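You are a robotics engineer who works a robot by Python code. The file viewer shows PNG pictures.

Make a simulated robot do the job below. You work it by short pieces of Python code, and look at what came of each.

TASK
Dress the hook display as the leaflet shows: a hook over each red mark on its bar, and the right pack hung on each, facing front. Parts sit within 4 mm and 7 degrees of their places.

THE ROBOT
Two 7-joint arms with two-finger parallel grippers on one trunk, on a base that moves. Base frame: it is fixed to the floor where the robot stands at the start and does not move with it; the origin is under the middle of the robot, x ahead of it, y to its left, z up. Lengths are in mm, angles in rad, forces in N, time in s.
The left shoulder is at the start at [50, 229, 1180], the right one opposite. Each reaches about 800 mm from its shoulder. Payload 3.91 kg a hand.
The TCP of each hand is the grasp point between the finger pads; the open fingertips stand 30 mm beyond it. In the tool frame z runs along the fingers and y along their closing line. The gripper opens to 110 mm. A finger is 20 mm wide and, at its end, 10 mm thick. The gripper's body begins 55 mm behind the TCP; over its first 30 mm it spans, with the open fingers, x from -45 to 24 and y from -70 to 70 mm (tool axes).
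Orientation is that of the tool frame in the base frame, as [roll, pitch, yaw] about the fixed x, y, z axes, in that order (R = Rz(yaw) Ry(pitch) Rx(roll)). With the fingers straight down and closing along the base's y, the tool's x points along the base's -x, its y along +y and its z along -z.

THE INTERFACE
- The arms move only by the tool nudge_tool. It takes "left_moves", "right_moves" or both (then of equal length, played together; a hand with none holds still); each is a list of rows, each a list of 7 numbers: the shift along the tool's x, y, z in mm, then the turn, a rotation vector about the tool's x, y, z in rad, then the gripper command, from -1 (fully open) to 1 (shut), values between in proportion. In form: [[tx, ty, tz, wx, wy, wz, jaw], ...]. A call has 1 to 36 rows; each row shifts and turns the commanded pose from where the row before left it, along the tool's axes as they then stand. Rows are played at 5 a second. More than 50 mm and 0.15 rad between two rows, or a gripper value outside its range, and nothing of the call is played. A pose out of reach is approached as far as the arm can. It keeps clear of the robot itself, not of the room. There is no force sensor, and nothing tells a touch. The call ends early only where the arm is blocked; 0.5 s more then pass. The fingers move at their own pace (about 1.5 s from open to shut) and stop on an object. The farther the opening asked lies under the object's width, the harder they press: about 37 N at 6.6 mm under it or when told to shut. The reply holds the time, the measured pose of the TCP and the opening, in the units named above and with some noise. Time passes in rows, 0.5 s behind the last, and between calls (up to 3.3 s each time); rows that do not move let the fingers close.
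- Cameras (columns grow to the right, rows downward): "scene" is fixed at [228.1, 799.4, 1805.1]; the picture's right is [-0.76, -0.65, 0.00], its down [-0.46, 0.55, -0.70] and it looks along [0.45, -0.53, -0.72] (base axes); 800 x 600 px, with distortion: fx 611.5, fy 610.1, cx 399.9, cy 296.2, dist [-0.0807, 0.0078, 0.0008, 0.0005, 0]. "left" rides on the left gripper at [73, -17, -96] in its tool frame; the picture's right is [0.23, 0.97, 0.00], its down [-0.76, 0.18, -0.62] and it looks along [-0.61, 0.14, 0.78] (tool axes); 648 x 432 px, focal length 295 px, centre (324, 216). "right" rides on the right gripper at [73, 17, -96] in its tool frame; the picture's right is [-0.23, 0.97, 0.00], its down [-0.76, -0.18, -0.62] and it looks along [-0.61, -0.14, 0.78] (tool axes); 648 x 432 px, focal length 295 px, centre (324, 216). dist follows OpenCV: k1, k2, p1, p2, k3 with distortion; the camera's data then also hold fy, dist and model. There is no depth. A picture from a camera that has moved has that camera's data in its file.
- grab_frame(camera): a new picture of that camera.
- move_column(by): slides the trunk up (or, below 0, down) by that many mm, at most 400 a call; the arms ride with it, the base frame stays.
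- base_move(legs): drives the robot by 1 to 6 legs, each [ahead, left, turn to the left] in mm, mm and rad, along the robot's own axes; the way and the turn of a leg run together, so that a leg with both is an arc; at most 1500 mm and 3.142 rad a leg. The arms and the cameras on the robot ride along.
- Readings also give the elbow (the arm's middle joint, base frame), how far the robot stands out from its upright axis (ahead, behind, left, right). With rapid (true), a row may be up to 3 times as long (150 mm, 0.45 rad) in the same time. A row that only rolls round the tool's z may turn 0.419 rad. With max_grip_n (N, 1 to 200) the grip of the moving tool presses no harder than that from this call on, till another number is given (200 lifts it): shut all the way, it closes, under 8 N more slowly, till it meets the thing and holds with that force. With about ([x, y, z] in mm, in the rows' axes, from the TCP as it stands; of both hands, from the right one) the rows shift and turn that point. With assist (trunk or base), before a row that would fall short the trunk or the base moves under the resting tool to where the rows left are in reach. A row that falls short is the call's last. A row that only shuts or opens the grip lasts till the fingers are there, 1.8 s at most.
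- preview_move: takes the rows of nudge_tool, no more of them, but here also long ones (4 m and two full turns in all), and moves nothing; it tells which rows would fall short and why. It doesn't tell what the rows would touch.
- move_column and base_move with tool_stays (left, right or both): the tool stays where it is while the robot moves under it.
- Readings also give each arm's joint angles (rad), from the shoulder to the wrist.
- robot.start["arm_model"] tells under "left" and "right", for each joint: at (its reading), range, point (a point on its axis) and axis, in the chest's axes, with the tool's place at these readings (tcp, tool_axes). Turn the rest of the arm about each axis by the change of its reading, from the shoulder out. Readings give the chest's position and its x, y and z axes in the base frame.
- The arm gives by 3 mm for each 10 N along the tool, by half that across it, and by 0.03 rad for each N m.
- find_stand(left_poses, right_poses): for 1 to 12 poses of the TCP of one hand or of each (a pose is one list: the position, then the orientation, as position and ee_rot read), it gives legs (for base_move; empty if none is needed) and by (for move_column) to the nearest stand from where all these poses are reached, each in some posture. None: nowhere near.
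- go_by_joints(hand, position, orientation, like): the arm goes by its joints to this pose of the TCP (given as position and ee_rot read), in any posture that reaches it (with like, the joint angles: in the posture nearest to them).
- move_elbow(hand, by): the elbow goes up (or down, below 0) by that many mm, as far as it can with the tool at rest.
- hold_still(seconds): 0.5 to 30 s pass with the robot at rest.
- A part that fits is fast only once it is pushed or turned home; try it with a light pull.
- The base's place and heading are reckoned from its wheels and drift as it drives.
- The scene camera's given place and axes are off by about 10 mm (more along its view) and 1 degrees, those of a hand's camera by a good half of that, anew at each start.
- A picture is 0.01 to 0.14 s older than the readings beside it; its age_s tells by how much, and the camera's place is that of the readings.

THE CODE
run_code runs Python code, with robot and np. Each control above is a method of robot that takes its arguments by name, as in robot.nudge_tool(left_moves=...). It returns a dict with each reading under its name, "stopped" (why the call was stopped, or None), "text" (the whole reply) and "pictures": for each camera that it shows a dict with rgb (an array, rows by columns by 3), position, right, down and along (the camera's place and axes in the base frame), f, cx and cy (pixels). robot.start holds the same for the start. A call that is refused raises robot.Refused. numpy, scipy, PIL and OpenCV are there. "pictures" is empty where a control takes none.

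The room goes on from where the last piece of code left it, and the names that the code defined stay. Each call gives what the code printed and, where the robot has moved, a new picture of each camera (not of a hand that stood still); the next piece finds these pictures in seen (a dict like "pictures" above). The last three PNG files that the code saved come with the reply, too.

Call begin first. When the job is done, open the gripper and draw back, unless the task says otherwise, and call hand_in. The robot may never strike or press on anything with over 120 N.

Request:
begin()

```text
The code runs in /workdir/runs/start0.
time_s: 0.0
left_position: [289.4, 299.9, 1324.1]
left_ee_rot: [-3.142, -0.001, 3.141]
left_opening: 109.8
left_joint angles: [0.031, 2.297, 0.668, 1.772, -0.648, 1.923, -2.512]
left_elbow: [55.9, 452.0, 1396.3]
right_position: [351.4, -31.2, 1329.8]
right_ee_rot: [3.141, 0.001, 3.14]
right_opening: 110.0
right_joint angles: [2.279, 0.253, -1.368, 1.382, -0.904, 2.011, -1.785]
right_elbow: [278.4, -288.7, 1378.6]
trunk travel left (down, up): [-400.0, 103.0]
robot x, y, heading: [-1.2, 3.9, 0.005]
stands out: [396.0, 295.0, 527.0, 354.0]
chest position: [0.8, 0.8, 1179.3]
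chest axes: [[1.0, 0.0, 0.0], [0.0, 1.0, 0.0], [0.0, 0.0, 1.0]]
at 0 s; pictures: scene, right, left
```

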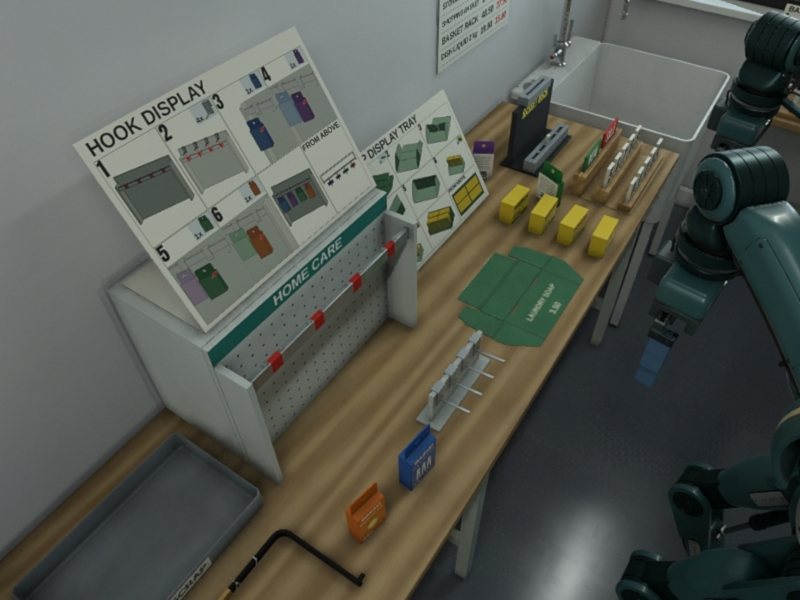

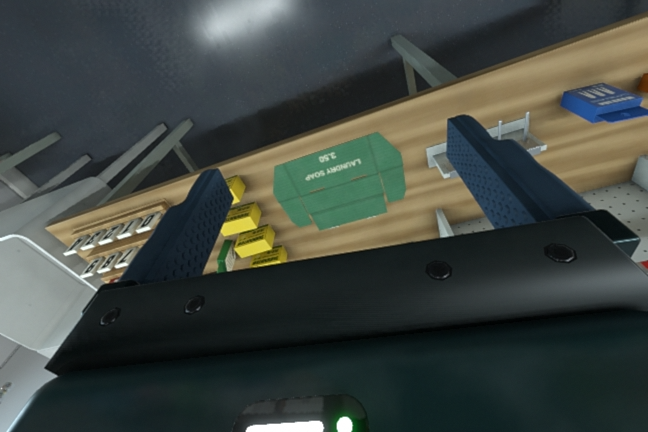

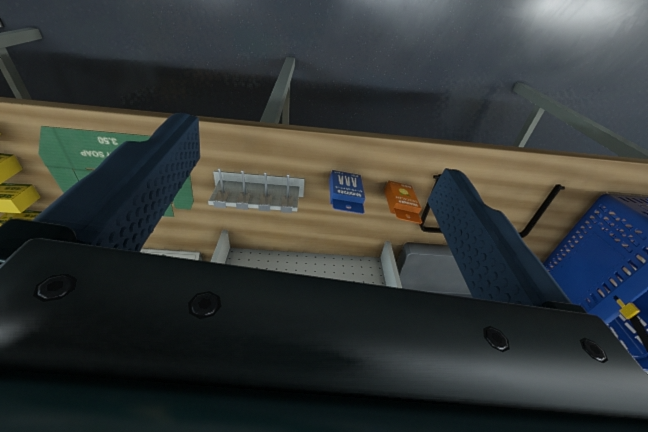

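```python
from PIL import Image
import cv2, json
st=robot.start
print(st.keys())
for k,v in st.items():
    if k not in('pictures',): print(k, v)
for k,p in st['pictures'].items():
    print(k,{a:b for a,b in p.items() if a!='rgb'})
im=Image.fromarray(st['pictures']['scene']['rgb'])
im.crop((60,10,400,350)).resize((1360,1360),Image.LANCZOS).save('a.png')
im.crop((300,280,560,560)).resize((1040,1120),Image.LANCZOS).save('b.png')
im.crop((440,60,700,280)).resize((1300,1100),Image.LANCZOS).save('c.png')
```

```text
dict_keys(['stopped', 'text', 'time_s', 'left_position', 'left_ee_rot', 'left_opening', 'left_joint angles', 'left_elbow', 'right_position', 'right_ee_rot', 'right_opening', 'right_joint angles', 'right_elbow', 'trunk travel left (down, up)', 'robot x, y, heading', 'stands out', 'chest position', 'chest axes', 'pictures', 'arm_model'])
stopped None
text time_s: 0.0
left_position: [289.4, 299.9, 1324.1]
left_ee_rot: [-3.142, -0.001, 3.141]
left_opening: 109.8
left_joint angles: [0.031, 2.297, 0.668, 1.772, -0.648, 1.923, -2.512]
left_elbow: [55.9, 452.0, 1396.3]
right_position: [351.4, -31.2, 1329.8]
right_ee_rot: [3.141, 0.001, 3.14]
right_opening: 110.0
right_joint angles: [2.279, 0.253, -1.368, 1.382, -0.904, 2.011, -1.785]
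right_elbow: [278.4, -288.7, 1378.6]
trunk travel left (down, up): [-400.0, 103.0]
robot x, y, heading: [-1.2, 3.9, 0.005]
stands out: [396.0, 295.0, 527.0, 354.0]
chest position: [0.8, 0.8, 1179.3]
chest axes: [[1.0, 0.0, 0.0], [0.0, 1.0, 0.0], [0.0, 0.0, 1.0]]
time_s 0.0
left_position [289.4, 299.9, 1324.1]
left_ee_rot [-3.142, -0.001, 3.141]
left_opening 109.8
left_joint angles [0.031, 2.297, 0.668, 1.772, -0.648, 1.923, -2.512]
left_elbow [55.9, 452.0, 1396.3]
right_position [351.4, -31.2, 1329.8]
right_ee_rot [3.141, 0.001, 3.14]
right_opening 110.0
right_joint angles [2.279, 0.253, -1.368, 1.382, -0.904, 2.011, -1.785]
right_elbow [278.4, -288.7, 1378.6]
trunk travel left (down, up) [-400.0, 103.0]
robot x, y, heading [-1.2, 3.9, 0.005]
stands out [396.0, 295.0, 527.0, 354.0]
chest position [0.8, 0.8, 1179.3]
chest axes [[1.0, 0.0, 0.0], [0.0, 1.0, 0.0], [0.0, 0.0, 1.0]]
arm_model {'left': {'at': [0.03194, 2.2972, 0.66794, 1.77186, -0.64804, 1.923, -2.51223], 'range': [[-1.15192, 2.96706], [-0.40143, 2.56563], [-2.56563, 2.56563], [0.03491, 2.51327], [-2.86234, 2.86234], [-2.00713, 2.00713], [-3.00197, 3.00197]], 'point': [[50.0, 164.6, 0.0], [50.0, 229.0, 0.0], [48.0, 298.5, 61.7], [58.8, 452.5, 215.5], [134.3, 412.5, 263.7], [289.1, 299.8, 334.1], [289.1, 299.8, 279.1]], 'axis': [[0.0, -1.0, 0.0], [0.9995, 0.0, 0.0319], [0.0212, -0.7476, -0.6638], [0.6378, 0.5214, -0.5669], [-0.7587, 0.5524, -0.3454], [0.5888, 0.8083, -0.0005], [-0.0001, 0.0007, 1.0]], 'slides': [False, False, False, False, False, False, False], 'tcp': [289.1, 299.7, 144.1], 'tool_axes': [[-1.0, 0.0001, -0.0001], [0.0001, 1.0, -0.0007], [0.0001, -0.0007, -1.0]]}, 'right': {'at': [2.27923, 0.2536, -1.36747, 1.38195, -0.90373, 2.00992, -1.78477], 'range': [[-1.15192, 2.96706], [-0.40143, 2.56563],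 [-2.56563, 2.56563], [0.03491, 2.51327], [-2.86234, 2.86234], [-2.00713, 2.00713], [-3.00197, 3.00197]], 'point': [[50.0, -164.6, 0.0], [50.0, -229.0, 0.0], [118.4, -252.3, 58.6], [279.0, -287.8, 201.5], [311.7, -211.5, 253.6], [350.9, -31.1, 340.5], [350.9, -31.1, 285.5]], 'axis': [[0.0, -1.0, 0.0], [0.6507, 0.0, -0.7594], [0.7351, -0.251, 0.6298], [-0.6757, -0.1954, 0.7108], [0.1923, 0.8841, 0.4259], [-0.9771, 0.2126, -0.0001], [0.0002, 0.0008, -1.0]], 'slides': [False, False, False, False, False, False, False], 'tcp': [351.0, -31.0, 150.5], 'tool_axes': [[-1.0, 0.0003, -0.0002], [0.0003, 1.0, 0.0008], [0.0002, 0.0008, -1.0]]}}
scene {'position': array([ 228.1,  799.4, 1805.1]), 'right': array([-0.7635, -0.6458,  0.    ]), 'down': array([-0.4643,  0.5488, -0.6952]), 'along': array([ 0.449 , -0.5307, -0.7189]), 'f': 611.5, 'cx': 399.9, 'cy': 296.2, 'fy': 610.1, 'dist': array([-0.0807,  0.0078,  0.0008,  0.0005,  0.    ]), 'model': 'radial', 'age_s': 0.048}
right {'position': array([ 278.5,  -14.1, 1426.9]), 'right': array([0.2273, 0.9739, 0.0013]), 'down': array([ 0.7613, -0.1785,  0.6233]), 'along': array([ 0.6072, -0.1407, -0.7819]), 'f': 294.6, 'cx': 324.0, 'cy': 216.0, 'age_s': 0.034}
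left {'position': array([ 215.1,  283.1, 1419.1]), 'right': array([-2.262e-01,  9.741e-01, -6.000e-04]), 'down': array([0.7616, 0.1772, 0.6234]), 'along': array([ 0.6073,  0.1406, -0.782 ]), 'f': 294.6, 'cx': 324.0, 'cy': 216.0, 'age_s': 0.039}
at 0 s; pictures: a.png, b.png, c.png
```

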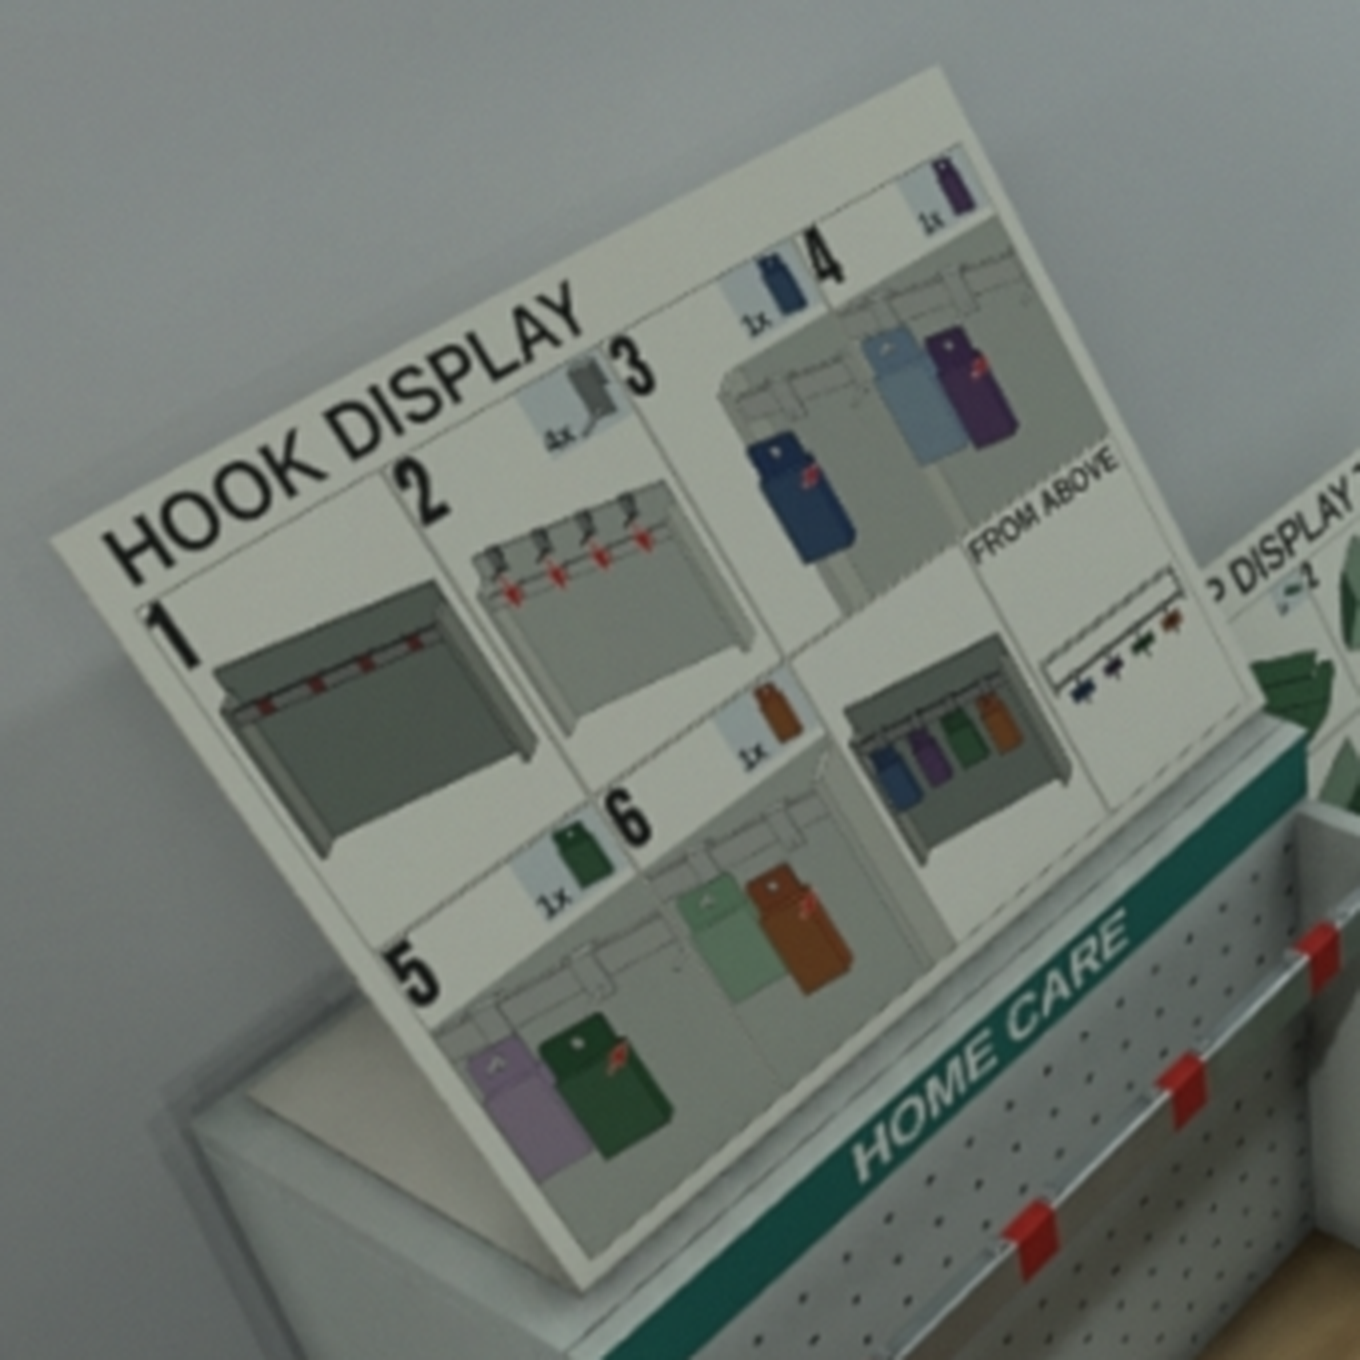

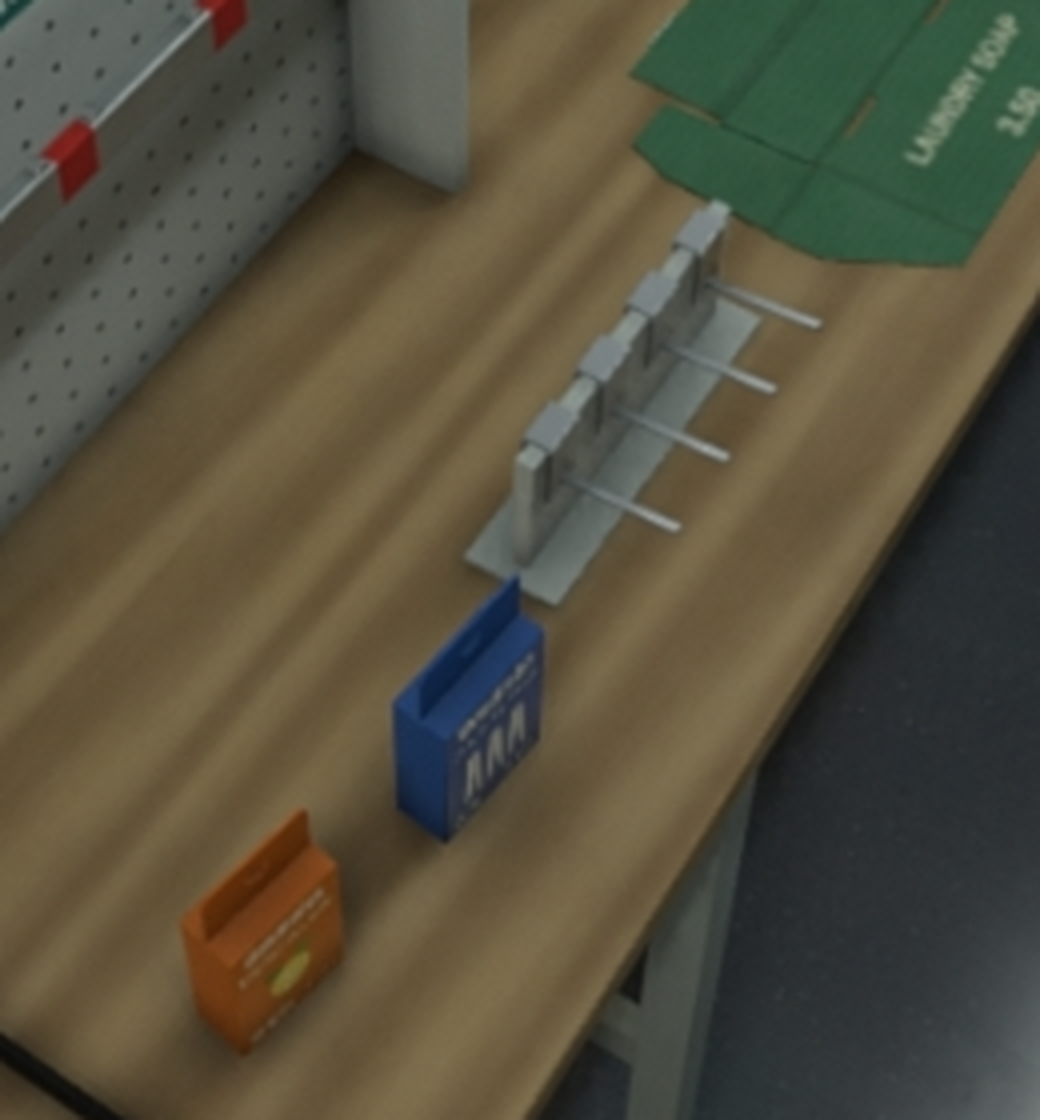

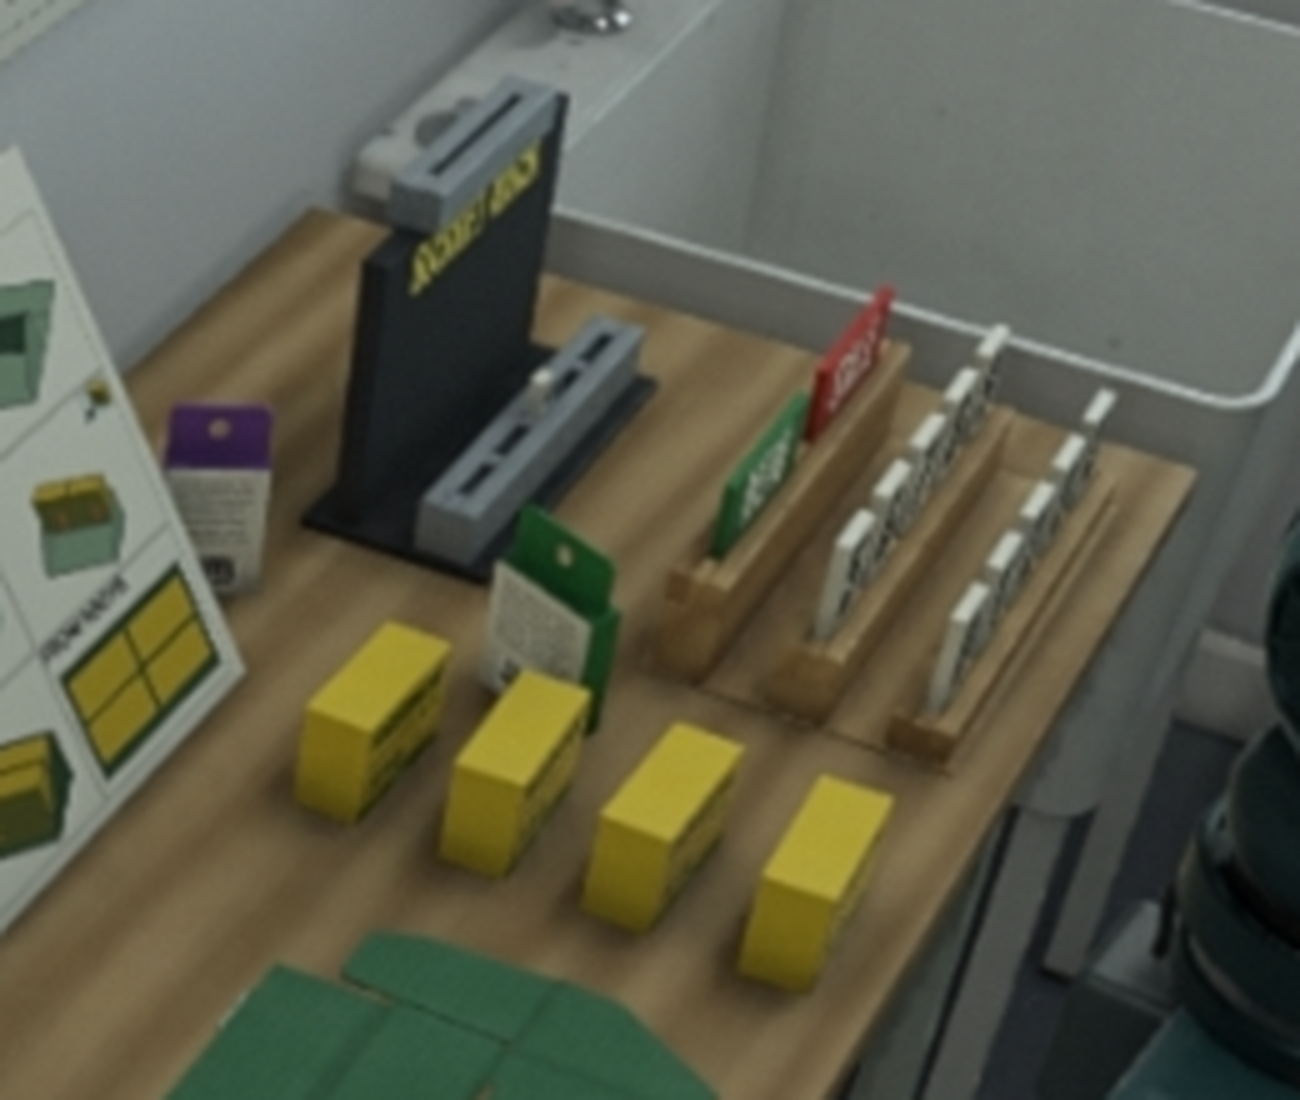

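```python
from scipy.spatial.transform import Rotation as Rot
from scipy.optimize import least_squares
from PIL import ImageDraw
np.set_printoptions(precision=1,suppress=True,linewidth=160)
def ray(p,u,v):
    f=p['f']; fy=p.get('fy',f)
    if 'dist' in p:
        K=np.array([[f,0,p['cx']],[0,fy,p['cy']],[0,0,1]])
        x,y=cv2.undistortPoints(np.array([[[u,v]]],float),K,np.array(p['dist']))[0,0]
    else: x=(u-p['cx'])/f; y=(v-p['cy'])/f
    d=np.array(p['along'])+x*np.array(p['right'])+y*np.array(p['down'])
    return np.array(p['position'],float), d/np.linalg.norm(d)
def proj(p,X):
    X=np.atleast_2d(np.array(X,float))-p['position']
    z=X@p['along']; x=X@p['right']/z; y=X@p['down']/z
    if 'dist' in p:
        k1,k2,p1,p2,k3=p['dist']; r=x*x+y*y; s=1+k1*r+k2*r*r+k3*r**3
        x,y=x*s+2*p1*x*y+p2*(r+2*x*x), y*s+p1*(r+2*y*y)+2*p2*x*y
    return np.stack([p['cx']+p['f']*x,p['cy']+p.get('fy',p['f'])*y],1)
def onpl(p,u,v,ax,val):
    o,d=ray(p,u,v); return o+d*(val-o[ax])/d[ax]
def tri(*obs):
    A=np.zeros((3,3));b=np.zeros(3);rs=[]
    for p,u,v in obs:
        o,d=ray(p,u,v);M=np.eye(3)-np.outer(d,d);A+=M;b+=M@o;rs.append((o,M))
    X=np.linalg.solve(A,b)
    return X,np.array([np.linalg.norm(M@(X-o)) for o,M in rs])
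def crop(p,box,s,name,pts=None,grid=20,gain=1.0):
    rgb=p['rgb'] if isinstance(p,dict) else p
    if gain!=1: rgb=(255*(rgb/255.)**(1/gain)).astype(np.uint8)
    x0,y0,x1,y1=box
    im=Image.fromarray(rgb).crop(box).resize((int((x1-x0)*s),int((y1-y0)*s)),Image.BICUBIC)
    d=ImageDraw.Draw(im)
    if grid:
        for x in range((x0//grid+1)*grid,x1,grid):
            X=(x-x0+.5)*s; d.line([(X,0),(X,8)],fill=(255,255,0)); d.text((X+2,8),str(x),fill=(255,255,0))
        for y in range((y0//grid+1)*grid,y1,grid):
            Y=(y-y0+.5)*s; d.line([(0,Y),(8,Y)],fill=(255,255,0)); d.text((10,Y-5),str(y),fill=(255,255,0))
    if pts is not None:
        for u,v in pts:
            X=(u-x0+.5)*s;Y=(v-y0+.5)*s
            d.line([(X-4,Y),(X+4,Y)],fill=(255,0,255));d.line([(X,Y-4),(X,Y+4)],fill=(255,0,255))
    im.save(name); return im
S0,L0,R0=[st['pictures'][k] for k in('scene','left','right')]
print('blue tab',tri((S0,429,425),(L0,332,209)))
print('tray base corner',tri((S0,439,431),(L0,304,179)))
print('disp foot L',tri((S0,280,483),(L0,387,243)))
print('disp foot R',tri((S0,414,328),(L0,226,232)))
print('hook tip',tri((S0,470,412),(L0,289,173)))
crop(L0,(180,140,460,300),5,'a.png')
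```

```text
blue tab (array([530.5, 373.6, 981.9]), array([4., 4.]))
tray base corner (array([547.4, 317. , 872.8]), array([2.2, 2.2]))
disp foot L (array([691.7, 563. , 864.5]), array([3.6, 3.6]))
disp foot R (array([731.6, 161. , 879.5]), array([4.9, 4.9]))
hook tip (array([509.9, 282.7, 926.5]), array([0.3, 0.3]))
at 0 s; pictures: a.png
```

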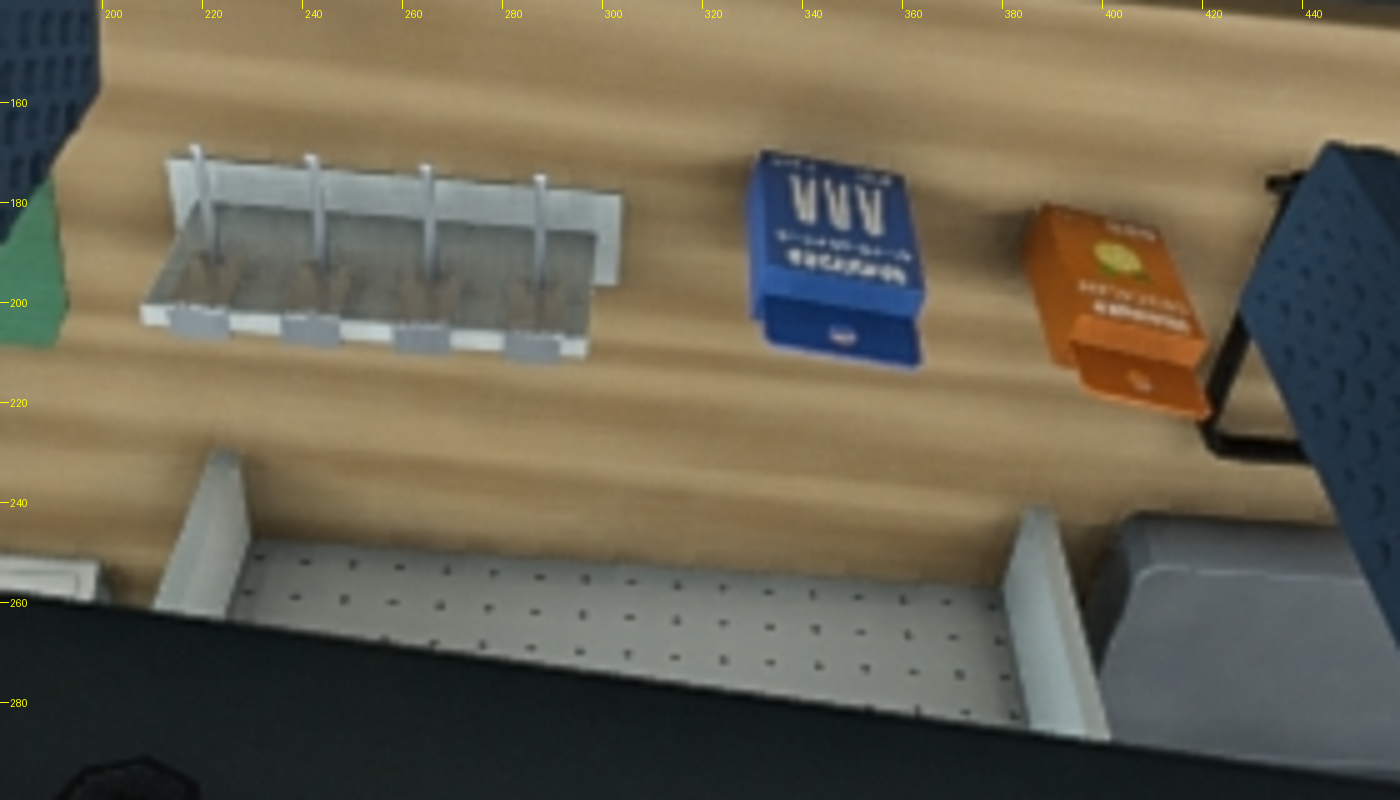

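```python
AM=st['arm_model']
state={'r':st}
def upd(r):
    state['r']=r
    if r.get('stopped'): print('STOPPED:',r['stopped'])
    return r
def pose(h):
    r=state['r']; return np.array(r[h+'_position'],float), Rot.from_euler('xyz',r[h+'_ee_rot']).as_matrix()
def joints(h): return np.array(state['r'][h+'_joint angles'])
def chest():
    r=state['r']; return np.array(r['chest position'],float), np.array(r['chest axes'],float).T
def fk(h,q,full=False):
    m=AM[h]; T=np.eye(4); pts=[]
    for i in range(7):
        p=np.array(m['point'][i]);a=np.array(m['axis'][i]);a=a/np.linalg.norm(a)
        pts.append(T[:3,:3]@p+T[:3,3])
        R=Rot.from_rotvec(a*(q[i]-m['at'][i])).as_matrix()
        D=np.eye(4);D[:3,:3]=R;D[:3,3]=p-R@p
        T=T@D
    P=T[:3,:3]@np.array(m['tcp'])+T[:3,3]; R=T[:3,:3]@np.array(m['tool_axes']).T
    return (P,R,np.array(pts)) if full else (P,R)
def ik(h,P,R,q0,cp=None,cR=None,w=0.5):
    if cp is None: cp,cR=chest()
    Pc=cR.T@(np.array(P)-cp);Rc=cR.T@R
    rg=np.array(AM[h]['range']);mid=rg.mean(1);half=(rg[:,1]-rg[:,0])/2
    def f(q):
        p,r=fk(h,q)
        return np.r_[p-Pc,200*Rot.from_matrix(r.T@Rc).as_rotvec(),w*((q-mid)/half)**3]
    s=least_squares(f,np.clip(q0,rg[:,0]+.02,rg[:,1]-.02),bounds=(rg[:,0]+.01,rg[:,1]-.01),max_nfev=80)
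    q=s.x; pts=fk(h,q,True)[2]@cR.T+cp
    return q,np.linalg.norm(s.fun[:6]),np.min(np.minimum(q-rg[:,0],rg[:,1]-q)),pts
def iks(h,P,R,n=12,**k):
    rg=np.array(AM[h]['range']);out=[];rs=np.random.RandomState(0)
    for i in range(n):
        q,e,m,pts=ik(h,P,R,rs.uniform(rg[:,0]*.8,rg[:,1]*.8),**k)
        if e<2 and not any(np.abs(q-o[0]).max()<.3 for o in out): out.append((q,e,m,pts))
    return sorted(out,key=lambda o:-o[2])
def Rt(yaw,pitch,roll=0):
    # fingers along heading yaw (deg), pitched down by pitch (deg), camera on top
    B=np.array([[0,0,1],[0,-1,0],[1,0,0]],float)
    return Rot.from_euler('z',yaw,degrees=True).as_matrix()@Rot.from_euler('y',pitch,degrees=True).as_matrix()@B@Rot.from_euler('z',roll,degrees=True).as_matrix()
def eul(R): return Rot.from_matrix(R).as_euler('xyz').tolist()
def show(h,P,R,**k):
    for q,e,m,pts in iks(h,P,R,**k): print(h,np.round(q,2).tolist(),'marg %.2f'%m,'elbow',pts[3],'wrist',pts[5])
for nm,(u,v) in dict(m1=(277,356),m2=(319,315),m3=(356,277),m4=(391,244)).items():
    print(nm,[onpl(S0,u,v,2,z) for z in (1080,1100,1120)])
for nm,(u,v) in dict(purple=(484,178),green=(550,200),edge1=(431,560),edge2=(679,154),back=(503,102),back2=(165,407),yel=(600,257)).items(): print(nm,onpl(S0,u,v,2,870))
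for P,R in (([520,330,1400],Rt(6,0)),([560,330,1100],Rt(6,0)),([560,230,930],Rt(6,30)),([700,330,1100],Rt(6,30))):
    print(P);show('left',P,R)
```

```text
m1 [array([ 741.5,  480.4, 1080. ]), array([ 727.3,  489.2, 1100. ]), array([ 713.2,  498. , 1120. ])]
m2 [array([ 752.9,  380. , 1080. ]), array([ 738.4,  391.6, 1100. ]), array([ 724. ,  403.2, 1120. ])]
m3 [array([ 767.5,  277.6, 1080. ]), array([ 752.6,  292. , 1100. ]), array([ 737.7,  306.4, 1120. ])]
m4 [array([ 777.8,  174.5, 1080. ]), array([ 762.7,  191.7, 1100. ]), array([ 747.5,  208.9, 1120. ])]
purple [ 923.4 -365.2  870. ]
green [ 741.5 -395.4  870. ]
edge1 [416.2 504.2 870. ]
edge2 [ 572.4 -828.   870. ]
back [1112.7 -744.5  870. ]
back2 [958.2 603.2 870. ]
yel [ 543.3 -282.4  870. ]
[520, 330, 1400]
left [1.93, 1.17, -1.2, 1.99, 0.74, -1.16, -2.18] marg 0.52 elbow [ 177.2  508.2 1234.1] wrist [ 331.   310.2 1400. ]
left [-0.23, 2.08, 0.75, 1.99, 0.81, -0.85, -1.81] marg 0.49 elbow [ 102.6  494.2 1333.9] wrist [ 331.   310.2 1400. ]
left [1.68, 1.11, -0.89, 1.99, -2.44, 1.25, 0.86] marg 0.42 elbow [ 200.2  500.6 1207.6] wrist [ 331.   310.1 1400. ]
left [1.27, 0.72, -0.25, 1.99, 0.48, -1.51, -2.68] marg 0.32 elbow [ 282.1  430.9 1129. ] wrist [ 331.   310.2 1400. ]
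left [1.33, -0.14, 0.37, 1.99, -0.14, -1.67, 2.73] marg 0.26 elbow [ 354.2  193.3 1123.8] wrist [ 331.   310.1 1399.9]
left [1.43, -0.33, 0.54, 1.99, 2.85, 1.63, -0.63] marg 0.01 elbow [ 346.6  138.8 1153.4] wrist [ 331.   310.1 1400. ]
[560, 330, 1100]
left [0.34, 0.89, -0.32, 2.1, -0.15, -0.83, -2.11] marg 0.42 elbow [135.7 466.  996.3] wrist [ 371.   310.2 1100. ]
left [0.55, 1.11, -0.64, 2.1, -0.23, -0.88, -1.78] marg 0.42 elbow [ 142.5  501.5 1059.9] wrist [ 371.   310.2 1100. ]
left [0.87, 1.22, -1.04, 2.1, -0.27, -0.92, -1.56] marg 0.42 elbow [ 151.  515. 1108.] wrist [ 371.   310.2 1100. ]
left [0.38, -0.15, 0.38, 2.09, 0.26, -0.9, 2.7] marg 0.25 elbow [181.  190.4 900.1] wrist [ 371.   310.1 1099.9]
left [1.17, 1.26, -1.4, 2.1, 2.85, 0.95, 1.71] marg 0.01 elbow [ 157.7  518.5 1138.3] wrist [ 371.   310.1 1099.9]
left [2.15, -0.39, 2.56, 2.09, 0.05, -1.34, 0.68] marg 0.01 elbow [ 303.4  121.8 1324.2] wrist [ 371.   310.3 1100. ]
[560, 230, 930]
left [0.37, 0.54, -0.52, 1.94, -0.03, -1.16, -2.35] marg 0.58 elbow [164.6 380.8 932.9] wrist [ 396.3  212.8 1025. ]
left [0.83, 0.86, -1.17, 1.94, 0.07, -1.15, -1.81] marg 0.58 elbow [ 215.5  452.7 1039. ] wrist [ 396.4  212.8 1025. ]
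left [0.22, -0.27, 0.14, 1.94, -0.18, -1.06, 2.99] marg 0.01 elbow [134.4 151.2 890.7] wrist [ 396.3  212.8 1025. ]
[700, 330, 1100]
left [1.53, 0.85, -1.46, 1.4, 0.77, -0.86, -2.23] marg 0.77 elbow [ 269.7  450.  1172.5] wrist [ 536.3  312.8 1195. ]
left [1.13, 0.71, -0.79, 1.4, 0.57, -1.06, -2.54] marg 0.47 elbow [ 277.2  422.1 1088.6] wrist [ 536.3  312.8 1195. ]
left [1.34, 0.82, -1.15, 1.4, -2.45, 0.96, 0.78] marg 0.41 elbow [ 272.1  443.2 1135.3] wrist [ 536.4  312.8 1195. ]
left [1.11, 0.7, -0.74, 1.4, -2.59, 1.08, 0.58] marg 0.27 elbow [ 278.1  418.1 1082.6] wrist [ 536.4  312.8 1195. ]
left [0.99, -0.14, 0.45, 1.4, -0.19, -1.25, 2.79] marg 0.22 elbow [ 317.9  195.8 1024.6] wrist [ 536.3  312.8 1195. ]
left [2.07, -0.34, 2.36, 1.4, -0.94, -0.55, 1.58] marg 0.07 elbow [ 318.1  141.2 1310.4] wrist [ 536.3  312.8 1195. ]
left [1.05, -0.24, 0.61, 1.4, 2.85, 1.22, -0.48] marg 0.01 elbow [ 322.3  167.4 1041.9] wrist [ 536.4  312.8 1195. ]
at 0 s; pictures: none, as the robot has not moved
```

```python
def gj(h,P,R,like=None):
    kw=dict(hand=h,position=[float(x) for x in P],orientation=eul(R))
    if like is not None: kw['like']=[float(x) for x in like]
    r=upd(robot.go_by_joints(**kw)); print(r['text']); return r
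def grab(c):
    r=robot.grab_frame(camera=c); 
    if c+'_position' in r or 'left_position' in r: upd(r)
    return r['pictures'][c]
r=gj('left',[520,340,1420],Rt(0,0),[1.93,1.17,-1.2,1.99,0.74,-1.16,-2.18])
r=robot.grab_frame(camera='left'); print(r.keys()); print(r['text'])
```

```text
code4:10: UserWarning: Gimbal lock detected. Setting third angle to zero since it is not possible to uniquely determine all angles.
  r=gj('left',[520,340,1420],Rt(0,0),[1.93,1.17,-1.2,1.99,0.74,-1.16,-2.18])
time_s: 3.5
left_position: [520.0, 340.7, 1419.6]
left_ee_rot: [-0.067, -1.566, -3.074]
left_opening: 109.8
left_joint angles: [0.117, 2.459, 0.138, 1.913, 0.702, -0.325, -1.344]
left_elbow: [40.7, 420.5, 1421.8]
right_position: [351.5, -31.1, 1329.7]
right_ee_rot: [3.141, 0.001, 3.14]
right_opening: 110.0
right_joint angles: [2.279, 0.253, -1.368, 1.382, -0.904, 2.011, -1.785]
right_elbow: [279.8, -290.4, 1378.8]
trunk travel left (down, up): [-400.0, 103.0]
robot x, y, heading: [-1.2, 3.9, 0.005]
stands out: [551.0, 295.0, 493.0, 354.0]
chest position: [0.9, 0.9, 1179.3]
chest axes: [[1.0, 0.0, -0.0001], [0.0, 1.0, -0.0001], [0.0001, 0.0001, 1.0]]
dict_keys(['stopped', 'text', 'taken', 'pictures'])
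taken
at 3 s; pictures: scene, left
```

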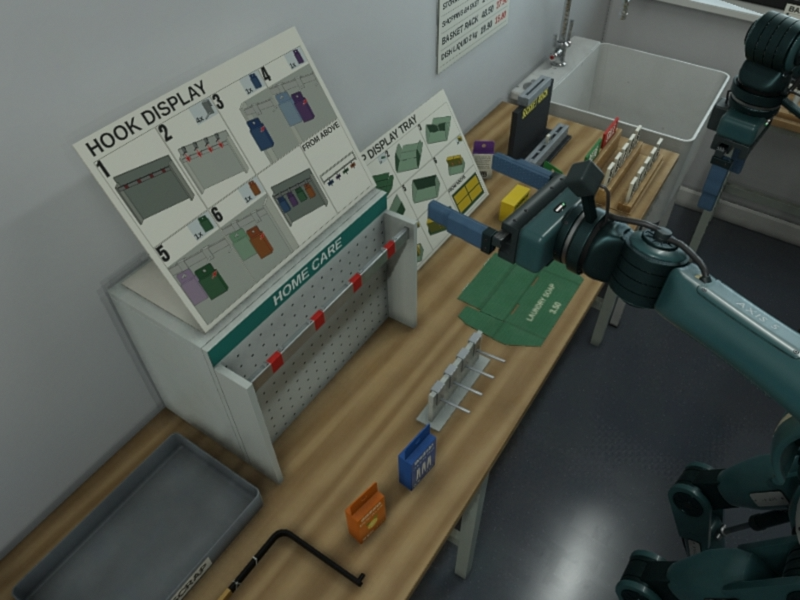

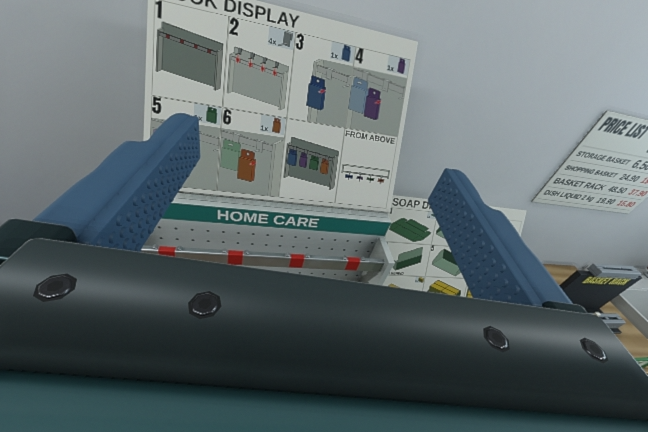

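```python
import warnings; warnings.filterwarnings('ignore')
JAW={'left':-1.0,'right':-1.0}
def jw(mm): return float(np.clip(1-2*mm/110.,-1,1))
def rows_to(P0,R0,P,R,jaw,step=40,astep=0.12,nmin=1):
    rv=Rot.from_matrix(R0.T@R).as_rotvec()
    n=max(nmin,int(np.ceil(np.linalg.norm(P-P0)/step)),int(np.ceil(np.linalg.norm(rv)/astep)))
    rows=[];Rc=R0.copy();dR=Rot.from_rotvec(rv/n).as_matrix()
    for i in range(n):
        rows.append([float(x) for x in (*(Rc.T@((P-P0)/n)),*(rv/n),jaw)]);Rc=Rc@dR
    return rows
def brief(h):
    r=state['r'];P,R=pose(h)
    print('t',r['time_s'],h,'P',P,'z',np.round(R[:,2],3).tolist(),'y',np.round(R[:,1],3).tolist(),'open',r[h+'_opening'],'q',np.round(joints(h),2).tolist(),'elb',r[h+'_elbow'],'chest',r['chest position'])
def play(h,rows,quiet=False,**kw):
    r=None
    for i in range(0,len(rows),36):
        r=upd(robot.nudge_tool(**{h+'_moves':rows[i:i+36]},**kw))
        if r['stopped']: print(r['text']);break
    JAW[h]=rows[-1][6]
    if not quiet: brief(h)
    return r
def path(h,wps,jaw=None,step=40,astep=0.12):
    P0,R0=pose(h);rows=[]
    for w in wps:
        P=np.array(w[0],float);R=R0 if (len(w)<2 or w[1] is None) else w[1]
        rows+=rows_to(P0,R0,P,R,JAW[h] if jaw is None else jaw,step,astep);P0,R0=P,R
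    return rows
def mv(h,P,R=None,jaw=None,step=40,astep=0.12,quiet=False,**kw):
    return play(h,path(h,[(P,R)],jaw,step,astep),quiet,**kw)
def grab(c):
    return robot.grab_frame(camera=c)['pictures'][c]
L1=seen['left'] if 'left' in seen else None
L1=grab('left')
print(tri((L1,166,252),(S0,277,356)),tri((L1,235,256),(S0,319,315)),tri((L1,297,260),(S0,356,277)),tri((L1,354,263),(S0,391,244)))
print('leaflet TR',tri((L1,418,42),(S0,295,27)),'BR',tri((L1,388,213),(S0,377,188)))
```

```text
(array([ 706.9,  505.7, 1148.2]), array([11.3, 11.3])) (array([ 716.5,  414.1, 1150.3]), array([11.9, 11.9])) (array([ 724.5,  324.1, 1155.4]), array([10.9, 10.9])) (array([ 725.3,  239. , 1167.1]), array([11.5, 11.5]))
leaflet TR (array([ 925. ,  209.6, 1452.1]), array([6.3, 6.3])) BR (array([ 781.1,  202. , 1232. ]), array([12.1, 12.1]))
at 3 s; pictures: none, as the robot has not moved
```

```python
PICS={}
def snap(c,name):
    p=grab(c); p['tcp'],p['R']=pose(c) if c!='scene' else (None,None); p['hand']=c; PICS[name]=p; return p
PICS['L1']=L1; L1['tcp'],L1['R']=pose('left'); L1['hand']='left'
mv('left',[660,370,1400],Rt(-2,0))
p=snap('left','L2')
crop(p,(60,0,560,300),3,'a.png',grid=0)
```

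```text
t 4.8 left P [ 658.7  370.3 1398.7] z [0.999, -0.034, -0.004] y [-0.034, -0.999, 0.001] open 109.8 q [-0.44, 2.46, 0.41, 1.38, 0.65, -0.15, -1.41] elb [172.6, 415.0, 1391.6] chest [0.4, 0.8, 1179.3]
at 5 s; pictures: scene, left, a.png
```

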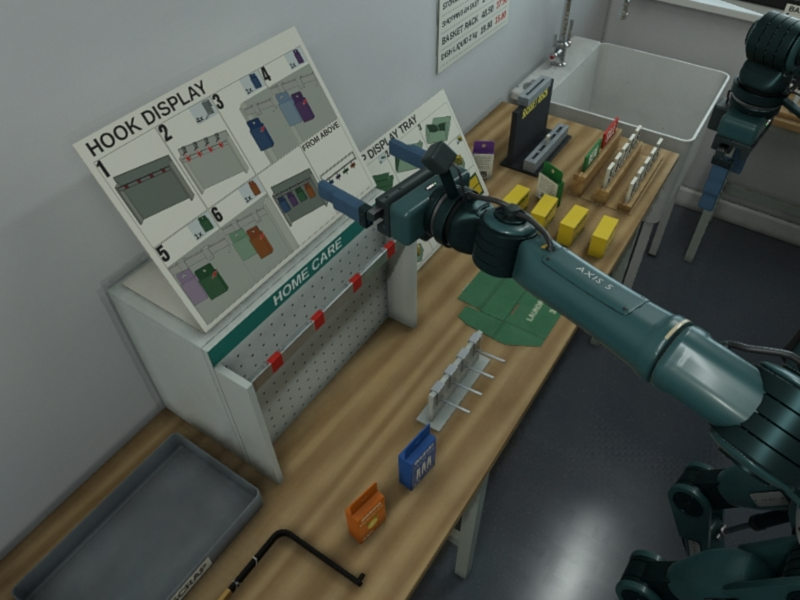

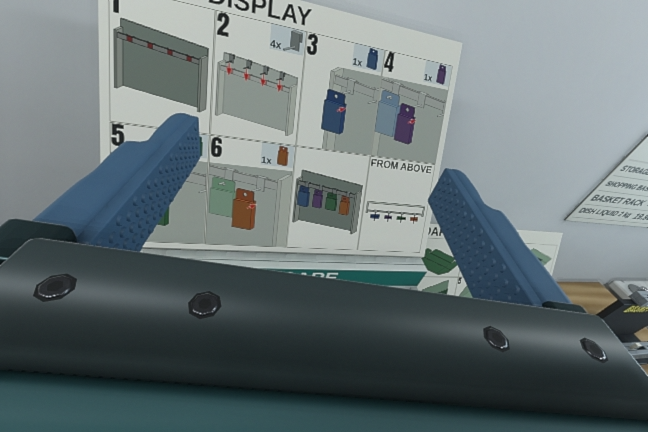

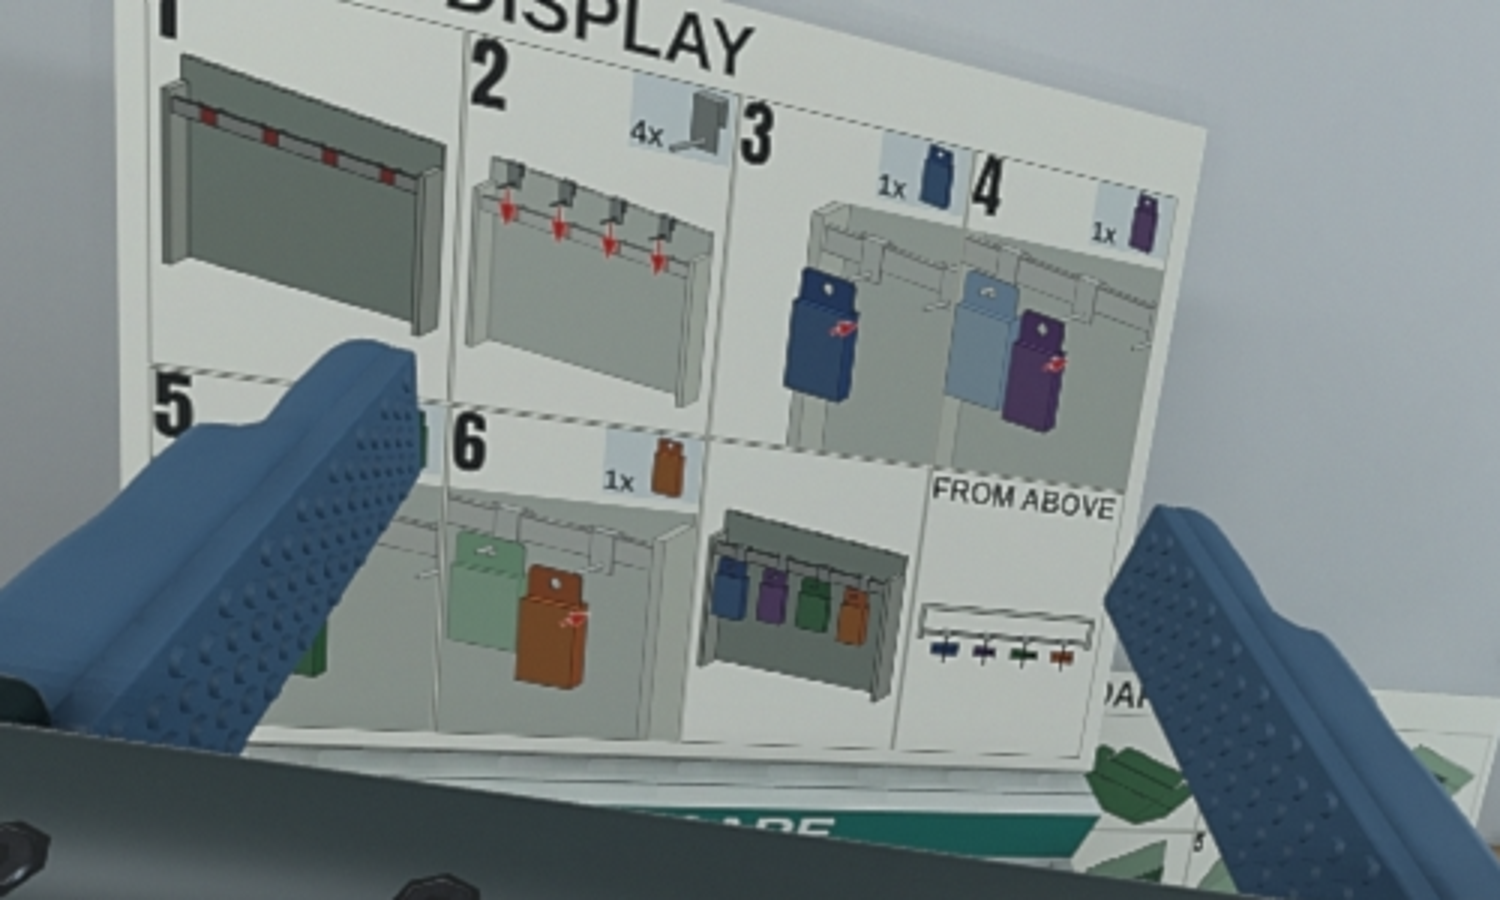

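```python
L2=PICS['L2']
for nm,a,b in (('TR',(418,42),(462,42)),('BR',(388,213),(423,257)),('above',(365,175),(395,213)),('3',(301,42),(312,44)),('6',(227,117),(216,143))):
    print(nm,tri((L1,*a),(L2,*b)))
print(tri((L2,395,213),(S0,340,172)))
```

```text
TR (array([1008.2,  179.9, 1449.8]), array([1.3, 1.3]))
BR (array([ 854.6,  165. , 1194.5]), array([0.6, 0.6]))
above (array([ 875.1,  226. , 1250.1]), array([0.2, 0.2]))
3 (array([ 958.3,  375.1, 1410.9]), array([1.7, 1.7]))
6 (array([ 898.6,  469.6, 1290.2]), array([1., 1.]))
(array([ 786.1,  275.9, 1299.7]), array([12.5, 12.5]))
at 5 s; pictures: none, as the robot has not moved
```

```python
views=[('L3',[620,260,1340],Rt(5,0,0)),('L4',[600,470,1330],Rt(-20,-5,20)),('L5',[570,330,1260],Rt(5,-12,-30)),('L6',[560,400,1220],Rt(-10,5,0))]
for nm,P,R in views:
    r=mv('left',P,R)
    robot.hold_still(seconds=0.5)
    upd(robot.hold_still(seconds=0.5))
    snap('left',nm)
def sheet(names,fn,cols=2):
    ims=[PICS[n]['rgb'] for n in names]
    while len(ims)%cols: ims.append(np.zeros_like(ims[0]))
    Image.fromarray(np.vstack([np.hstack(ims[i:i+cols]) for i in range(0,len(ims),cols)])).save(fn)
sheet(['L3','L4','L5','L6'],'a.png')
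```

```text
t 6.1 left P [ 621.5  259.4 1341.2] z [0.996, 0.087, -0.002] y [0.087, -0.996, 0.002] open 109.8 q [-0.6, 2.4, 0.78, 1.78, 0.52, -0.81, -1.38] elb [198.0, 426.4, 1369.3] chest [-0.8, 0.9, 1181.8]
t 8.7 left P [ 598.5  471.5 1331.7] z [0.938, -0.336, 0.088] y [-0.288, -0.893, -0.346] open 109.8 q [-0.57, 1.9, 0.69, 1.37, 0.11, 0.34, -1.74] elb [126.3, 517.0, 1266.7] chest [-0.8, 0.9, 1181.8]
t 11.7 left P [ 569.2  328.1 1257.5] z [0.974, 0.084, 0.209] y [-0.03, -0.871, 0.491] open 109.8 q [-1.14, 1.91, 1.2, 2.07, -0.15, -0.92, -0.84] elb [162.8, 515.0, 1222.2] chest [-0.6, 0.5, 1180.1]
t 14.4 left P [ 561.7  399.5 1219.4] z [0.98, -0.178, -0.088] y [-0.179, -0.984, -0.001] open 109.8 q [-0.35, 1.77, 0.4, 1.9, 0.52, -0.23, -1.89] elb [91.8, 532.9, 1237.3] chest [-1.3, -0.2, 1178.5]
at 15 s; pictures: scene, left, a.png
```

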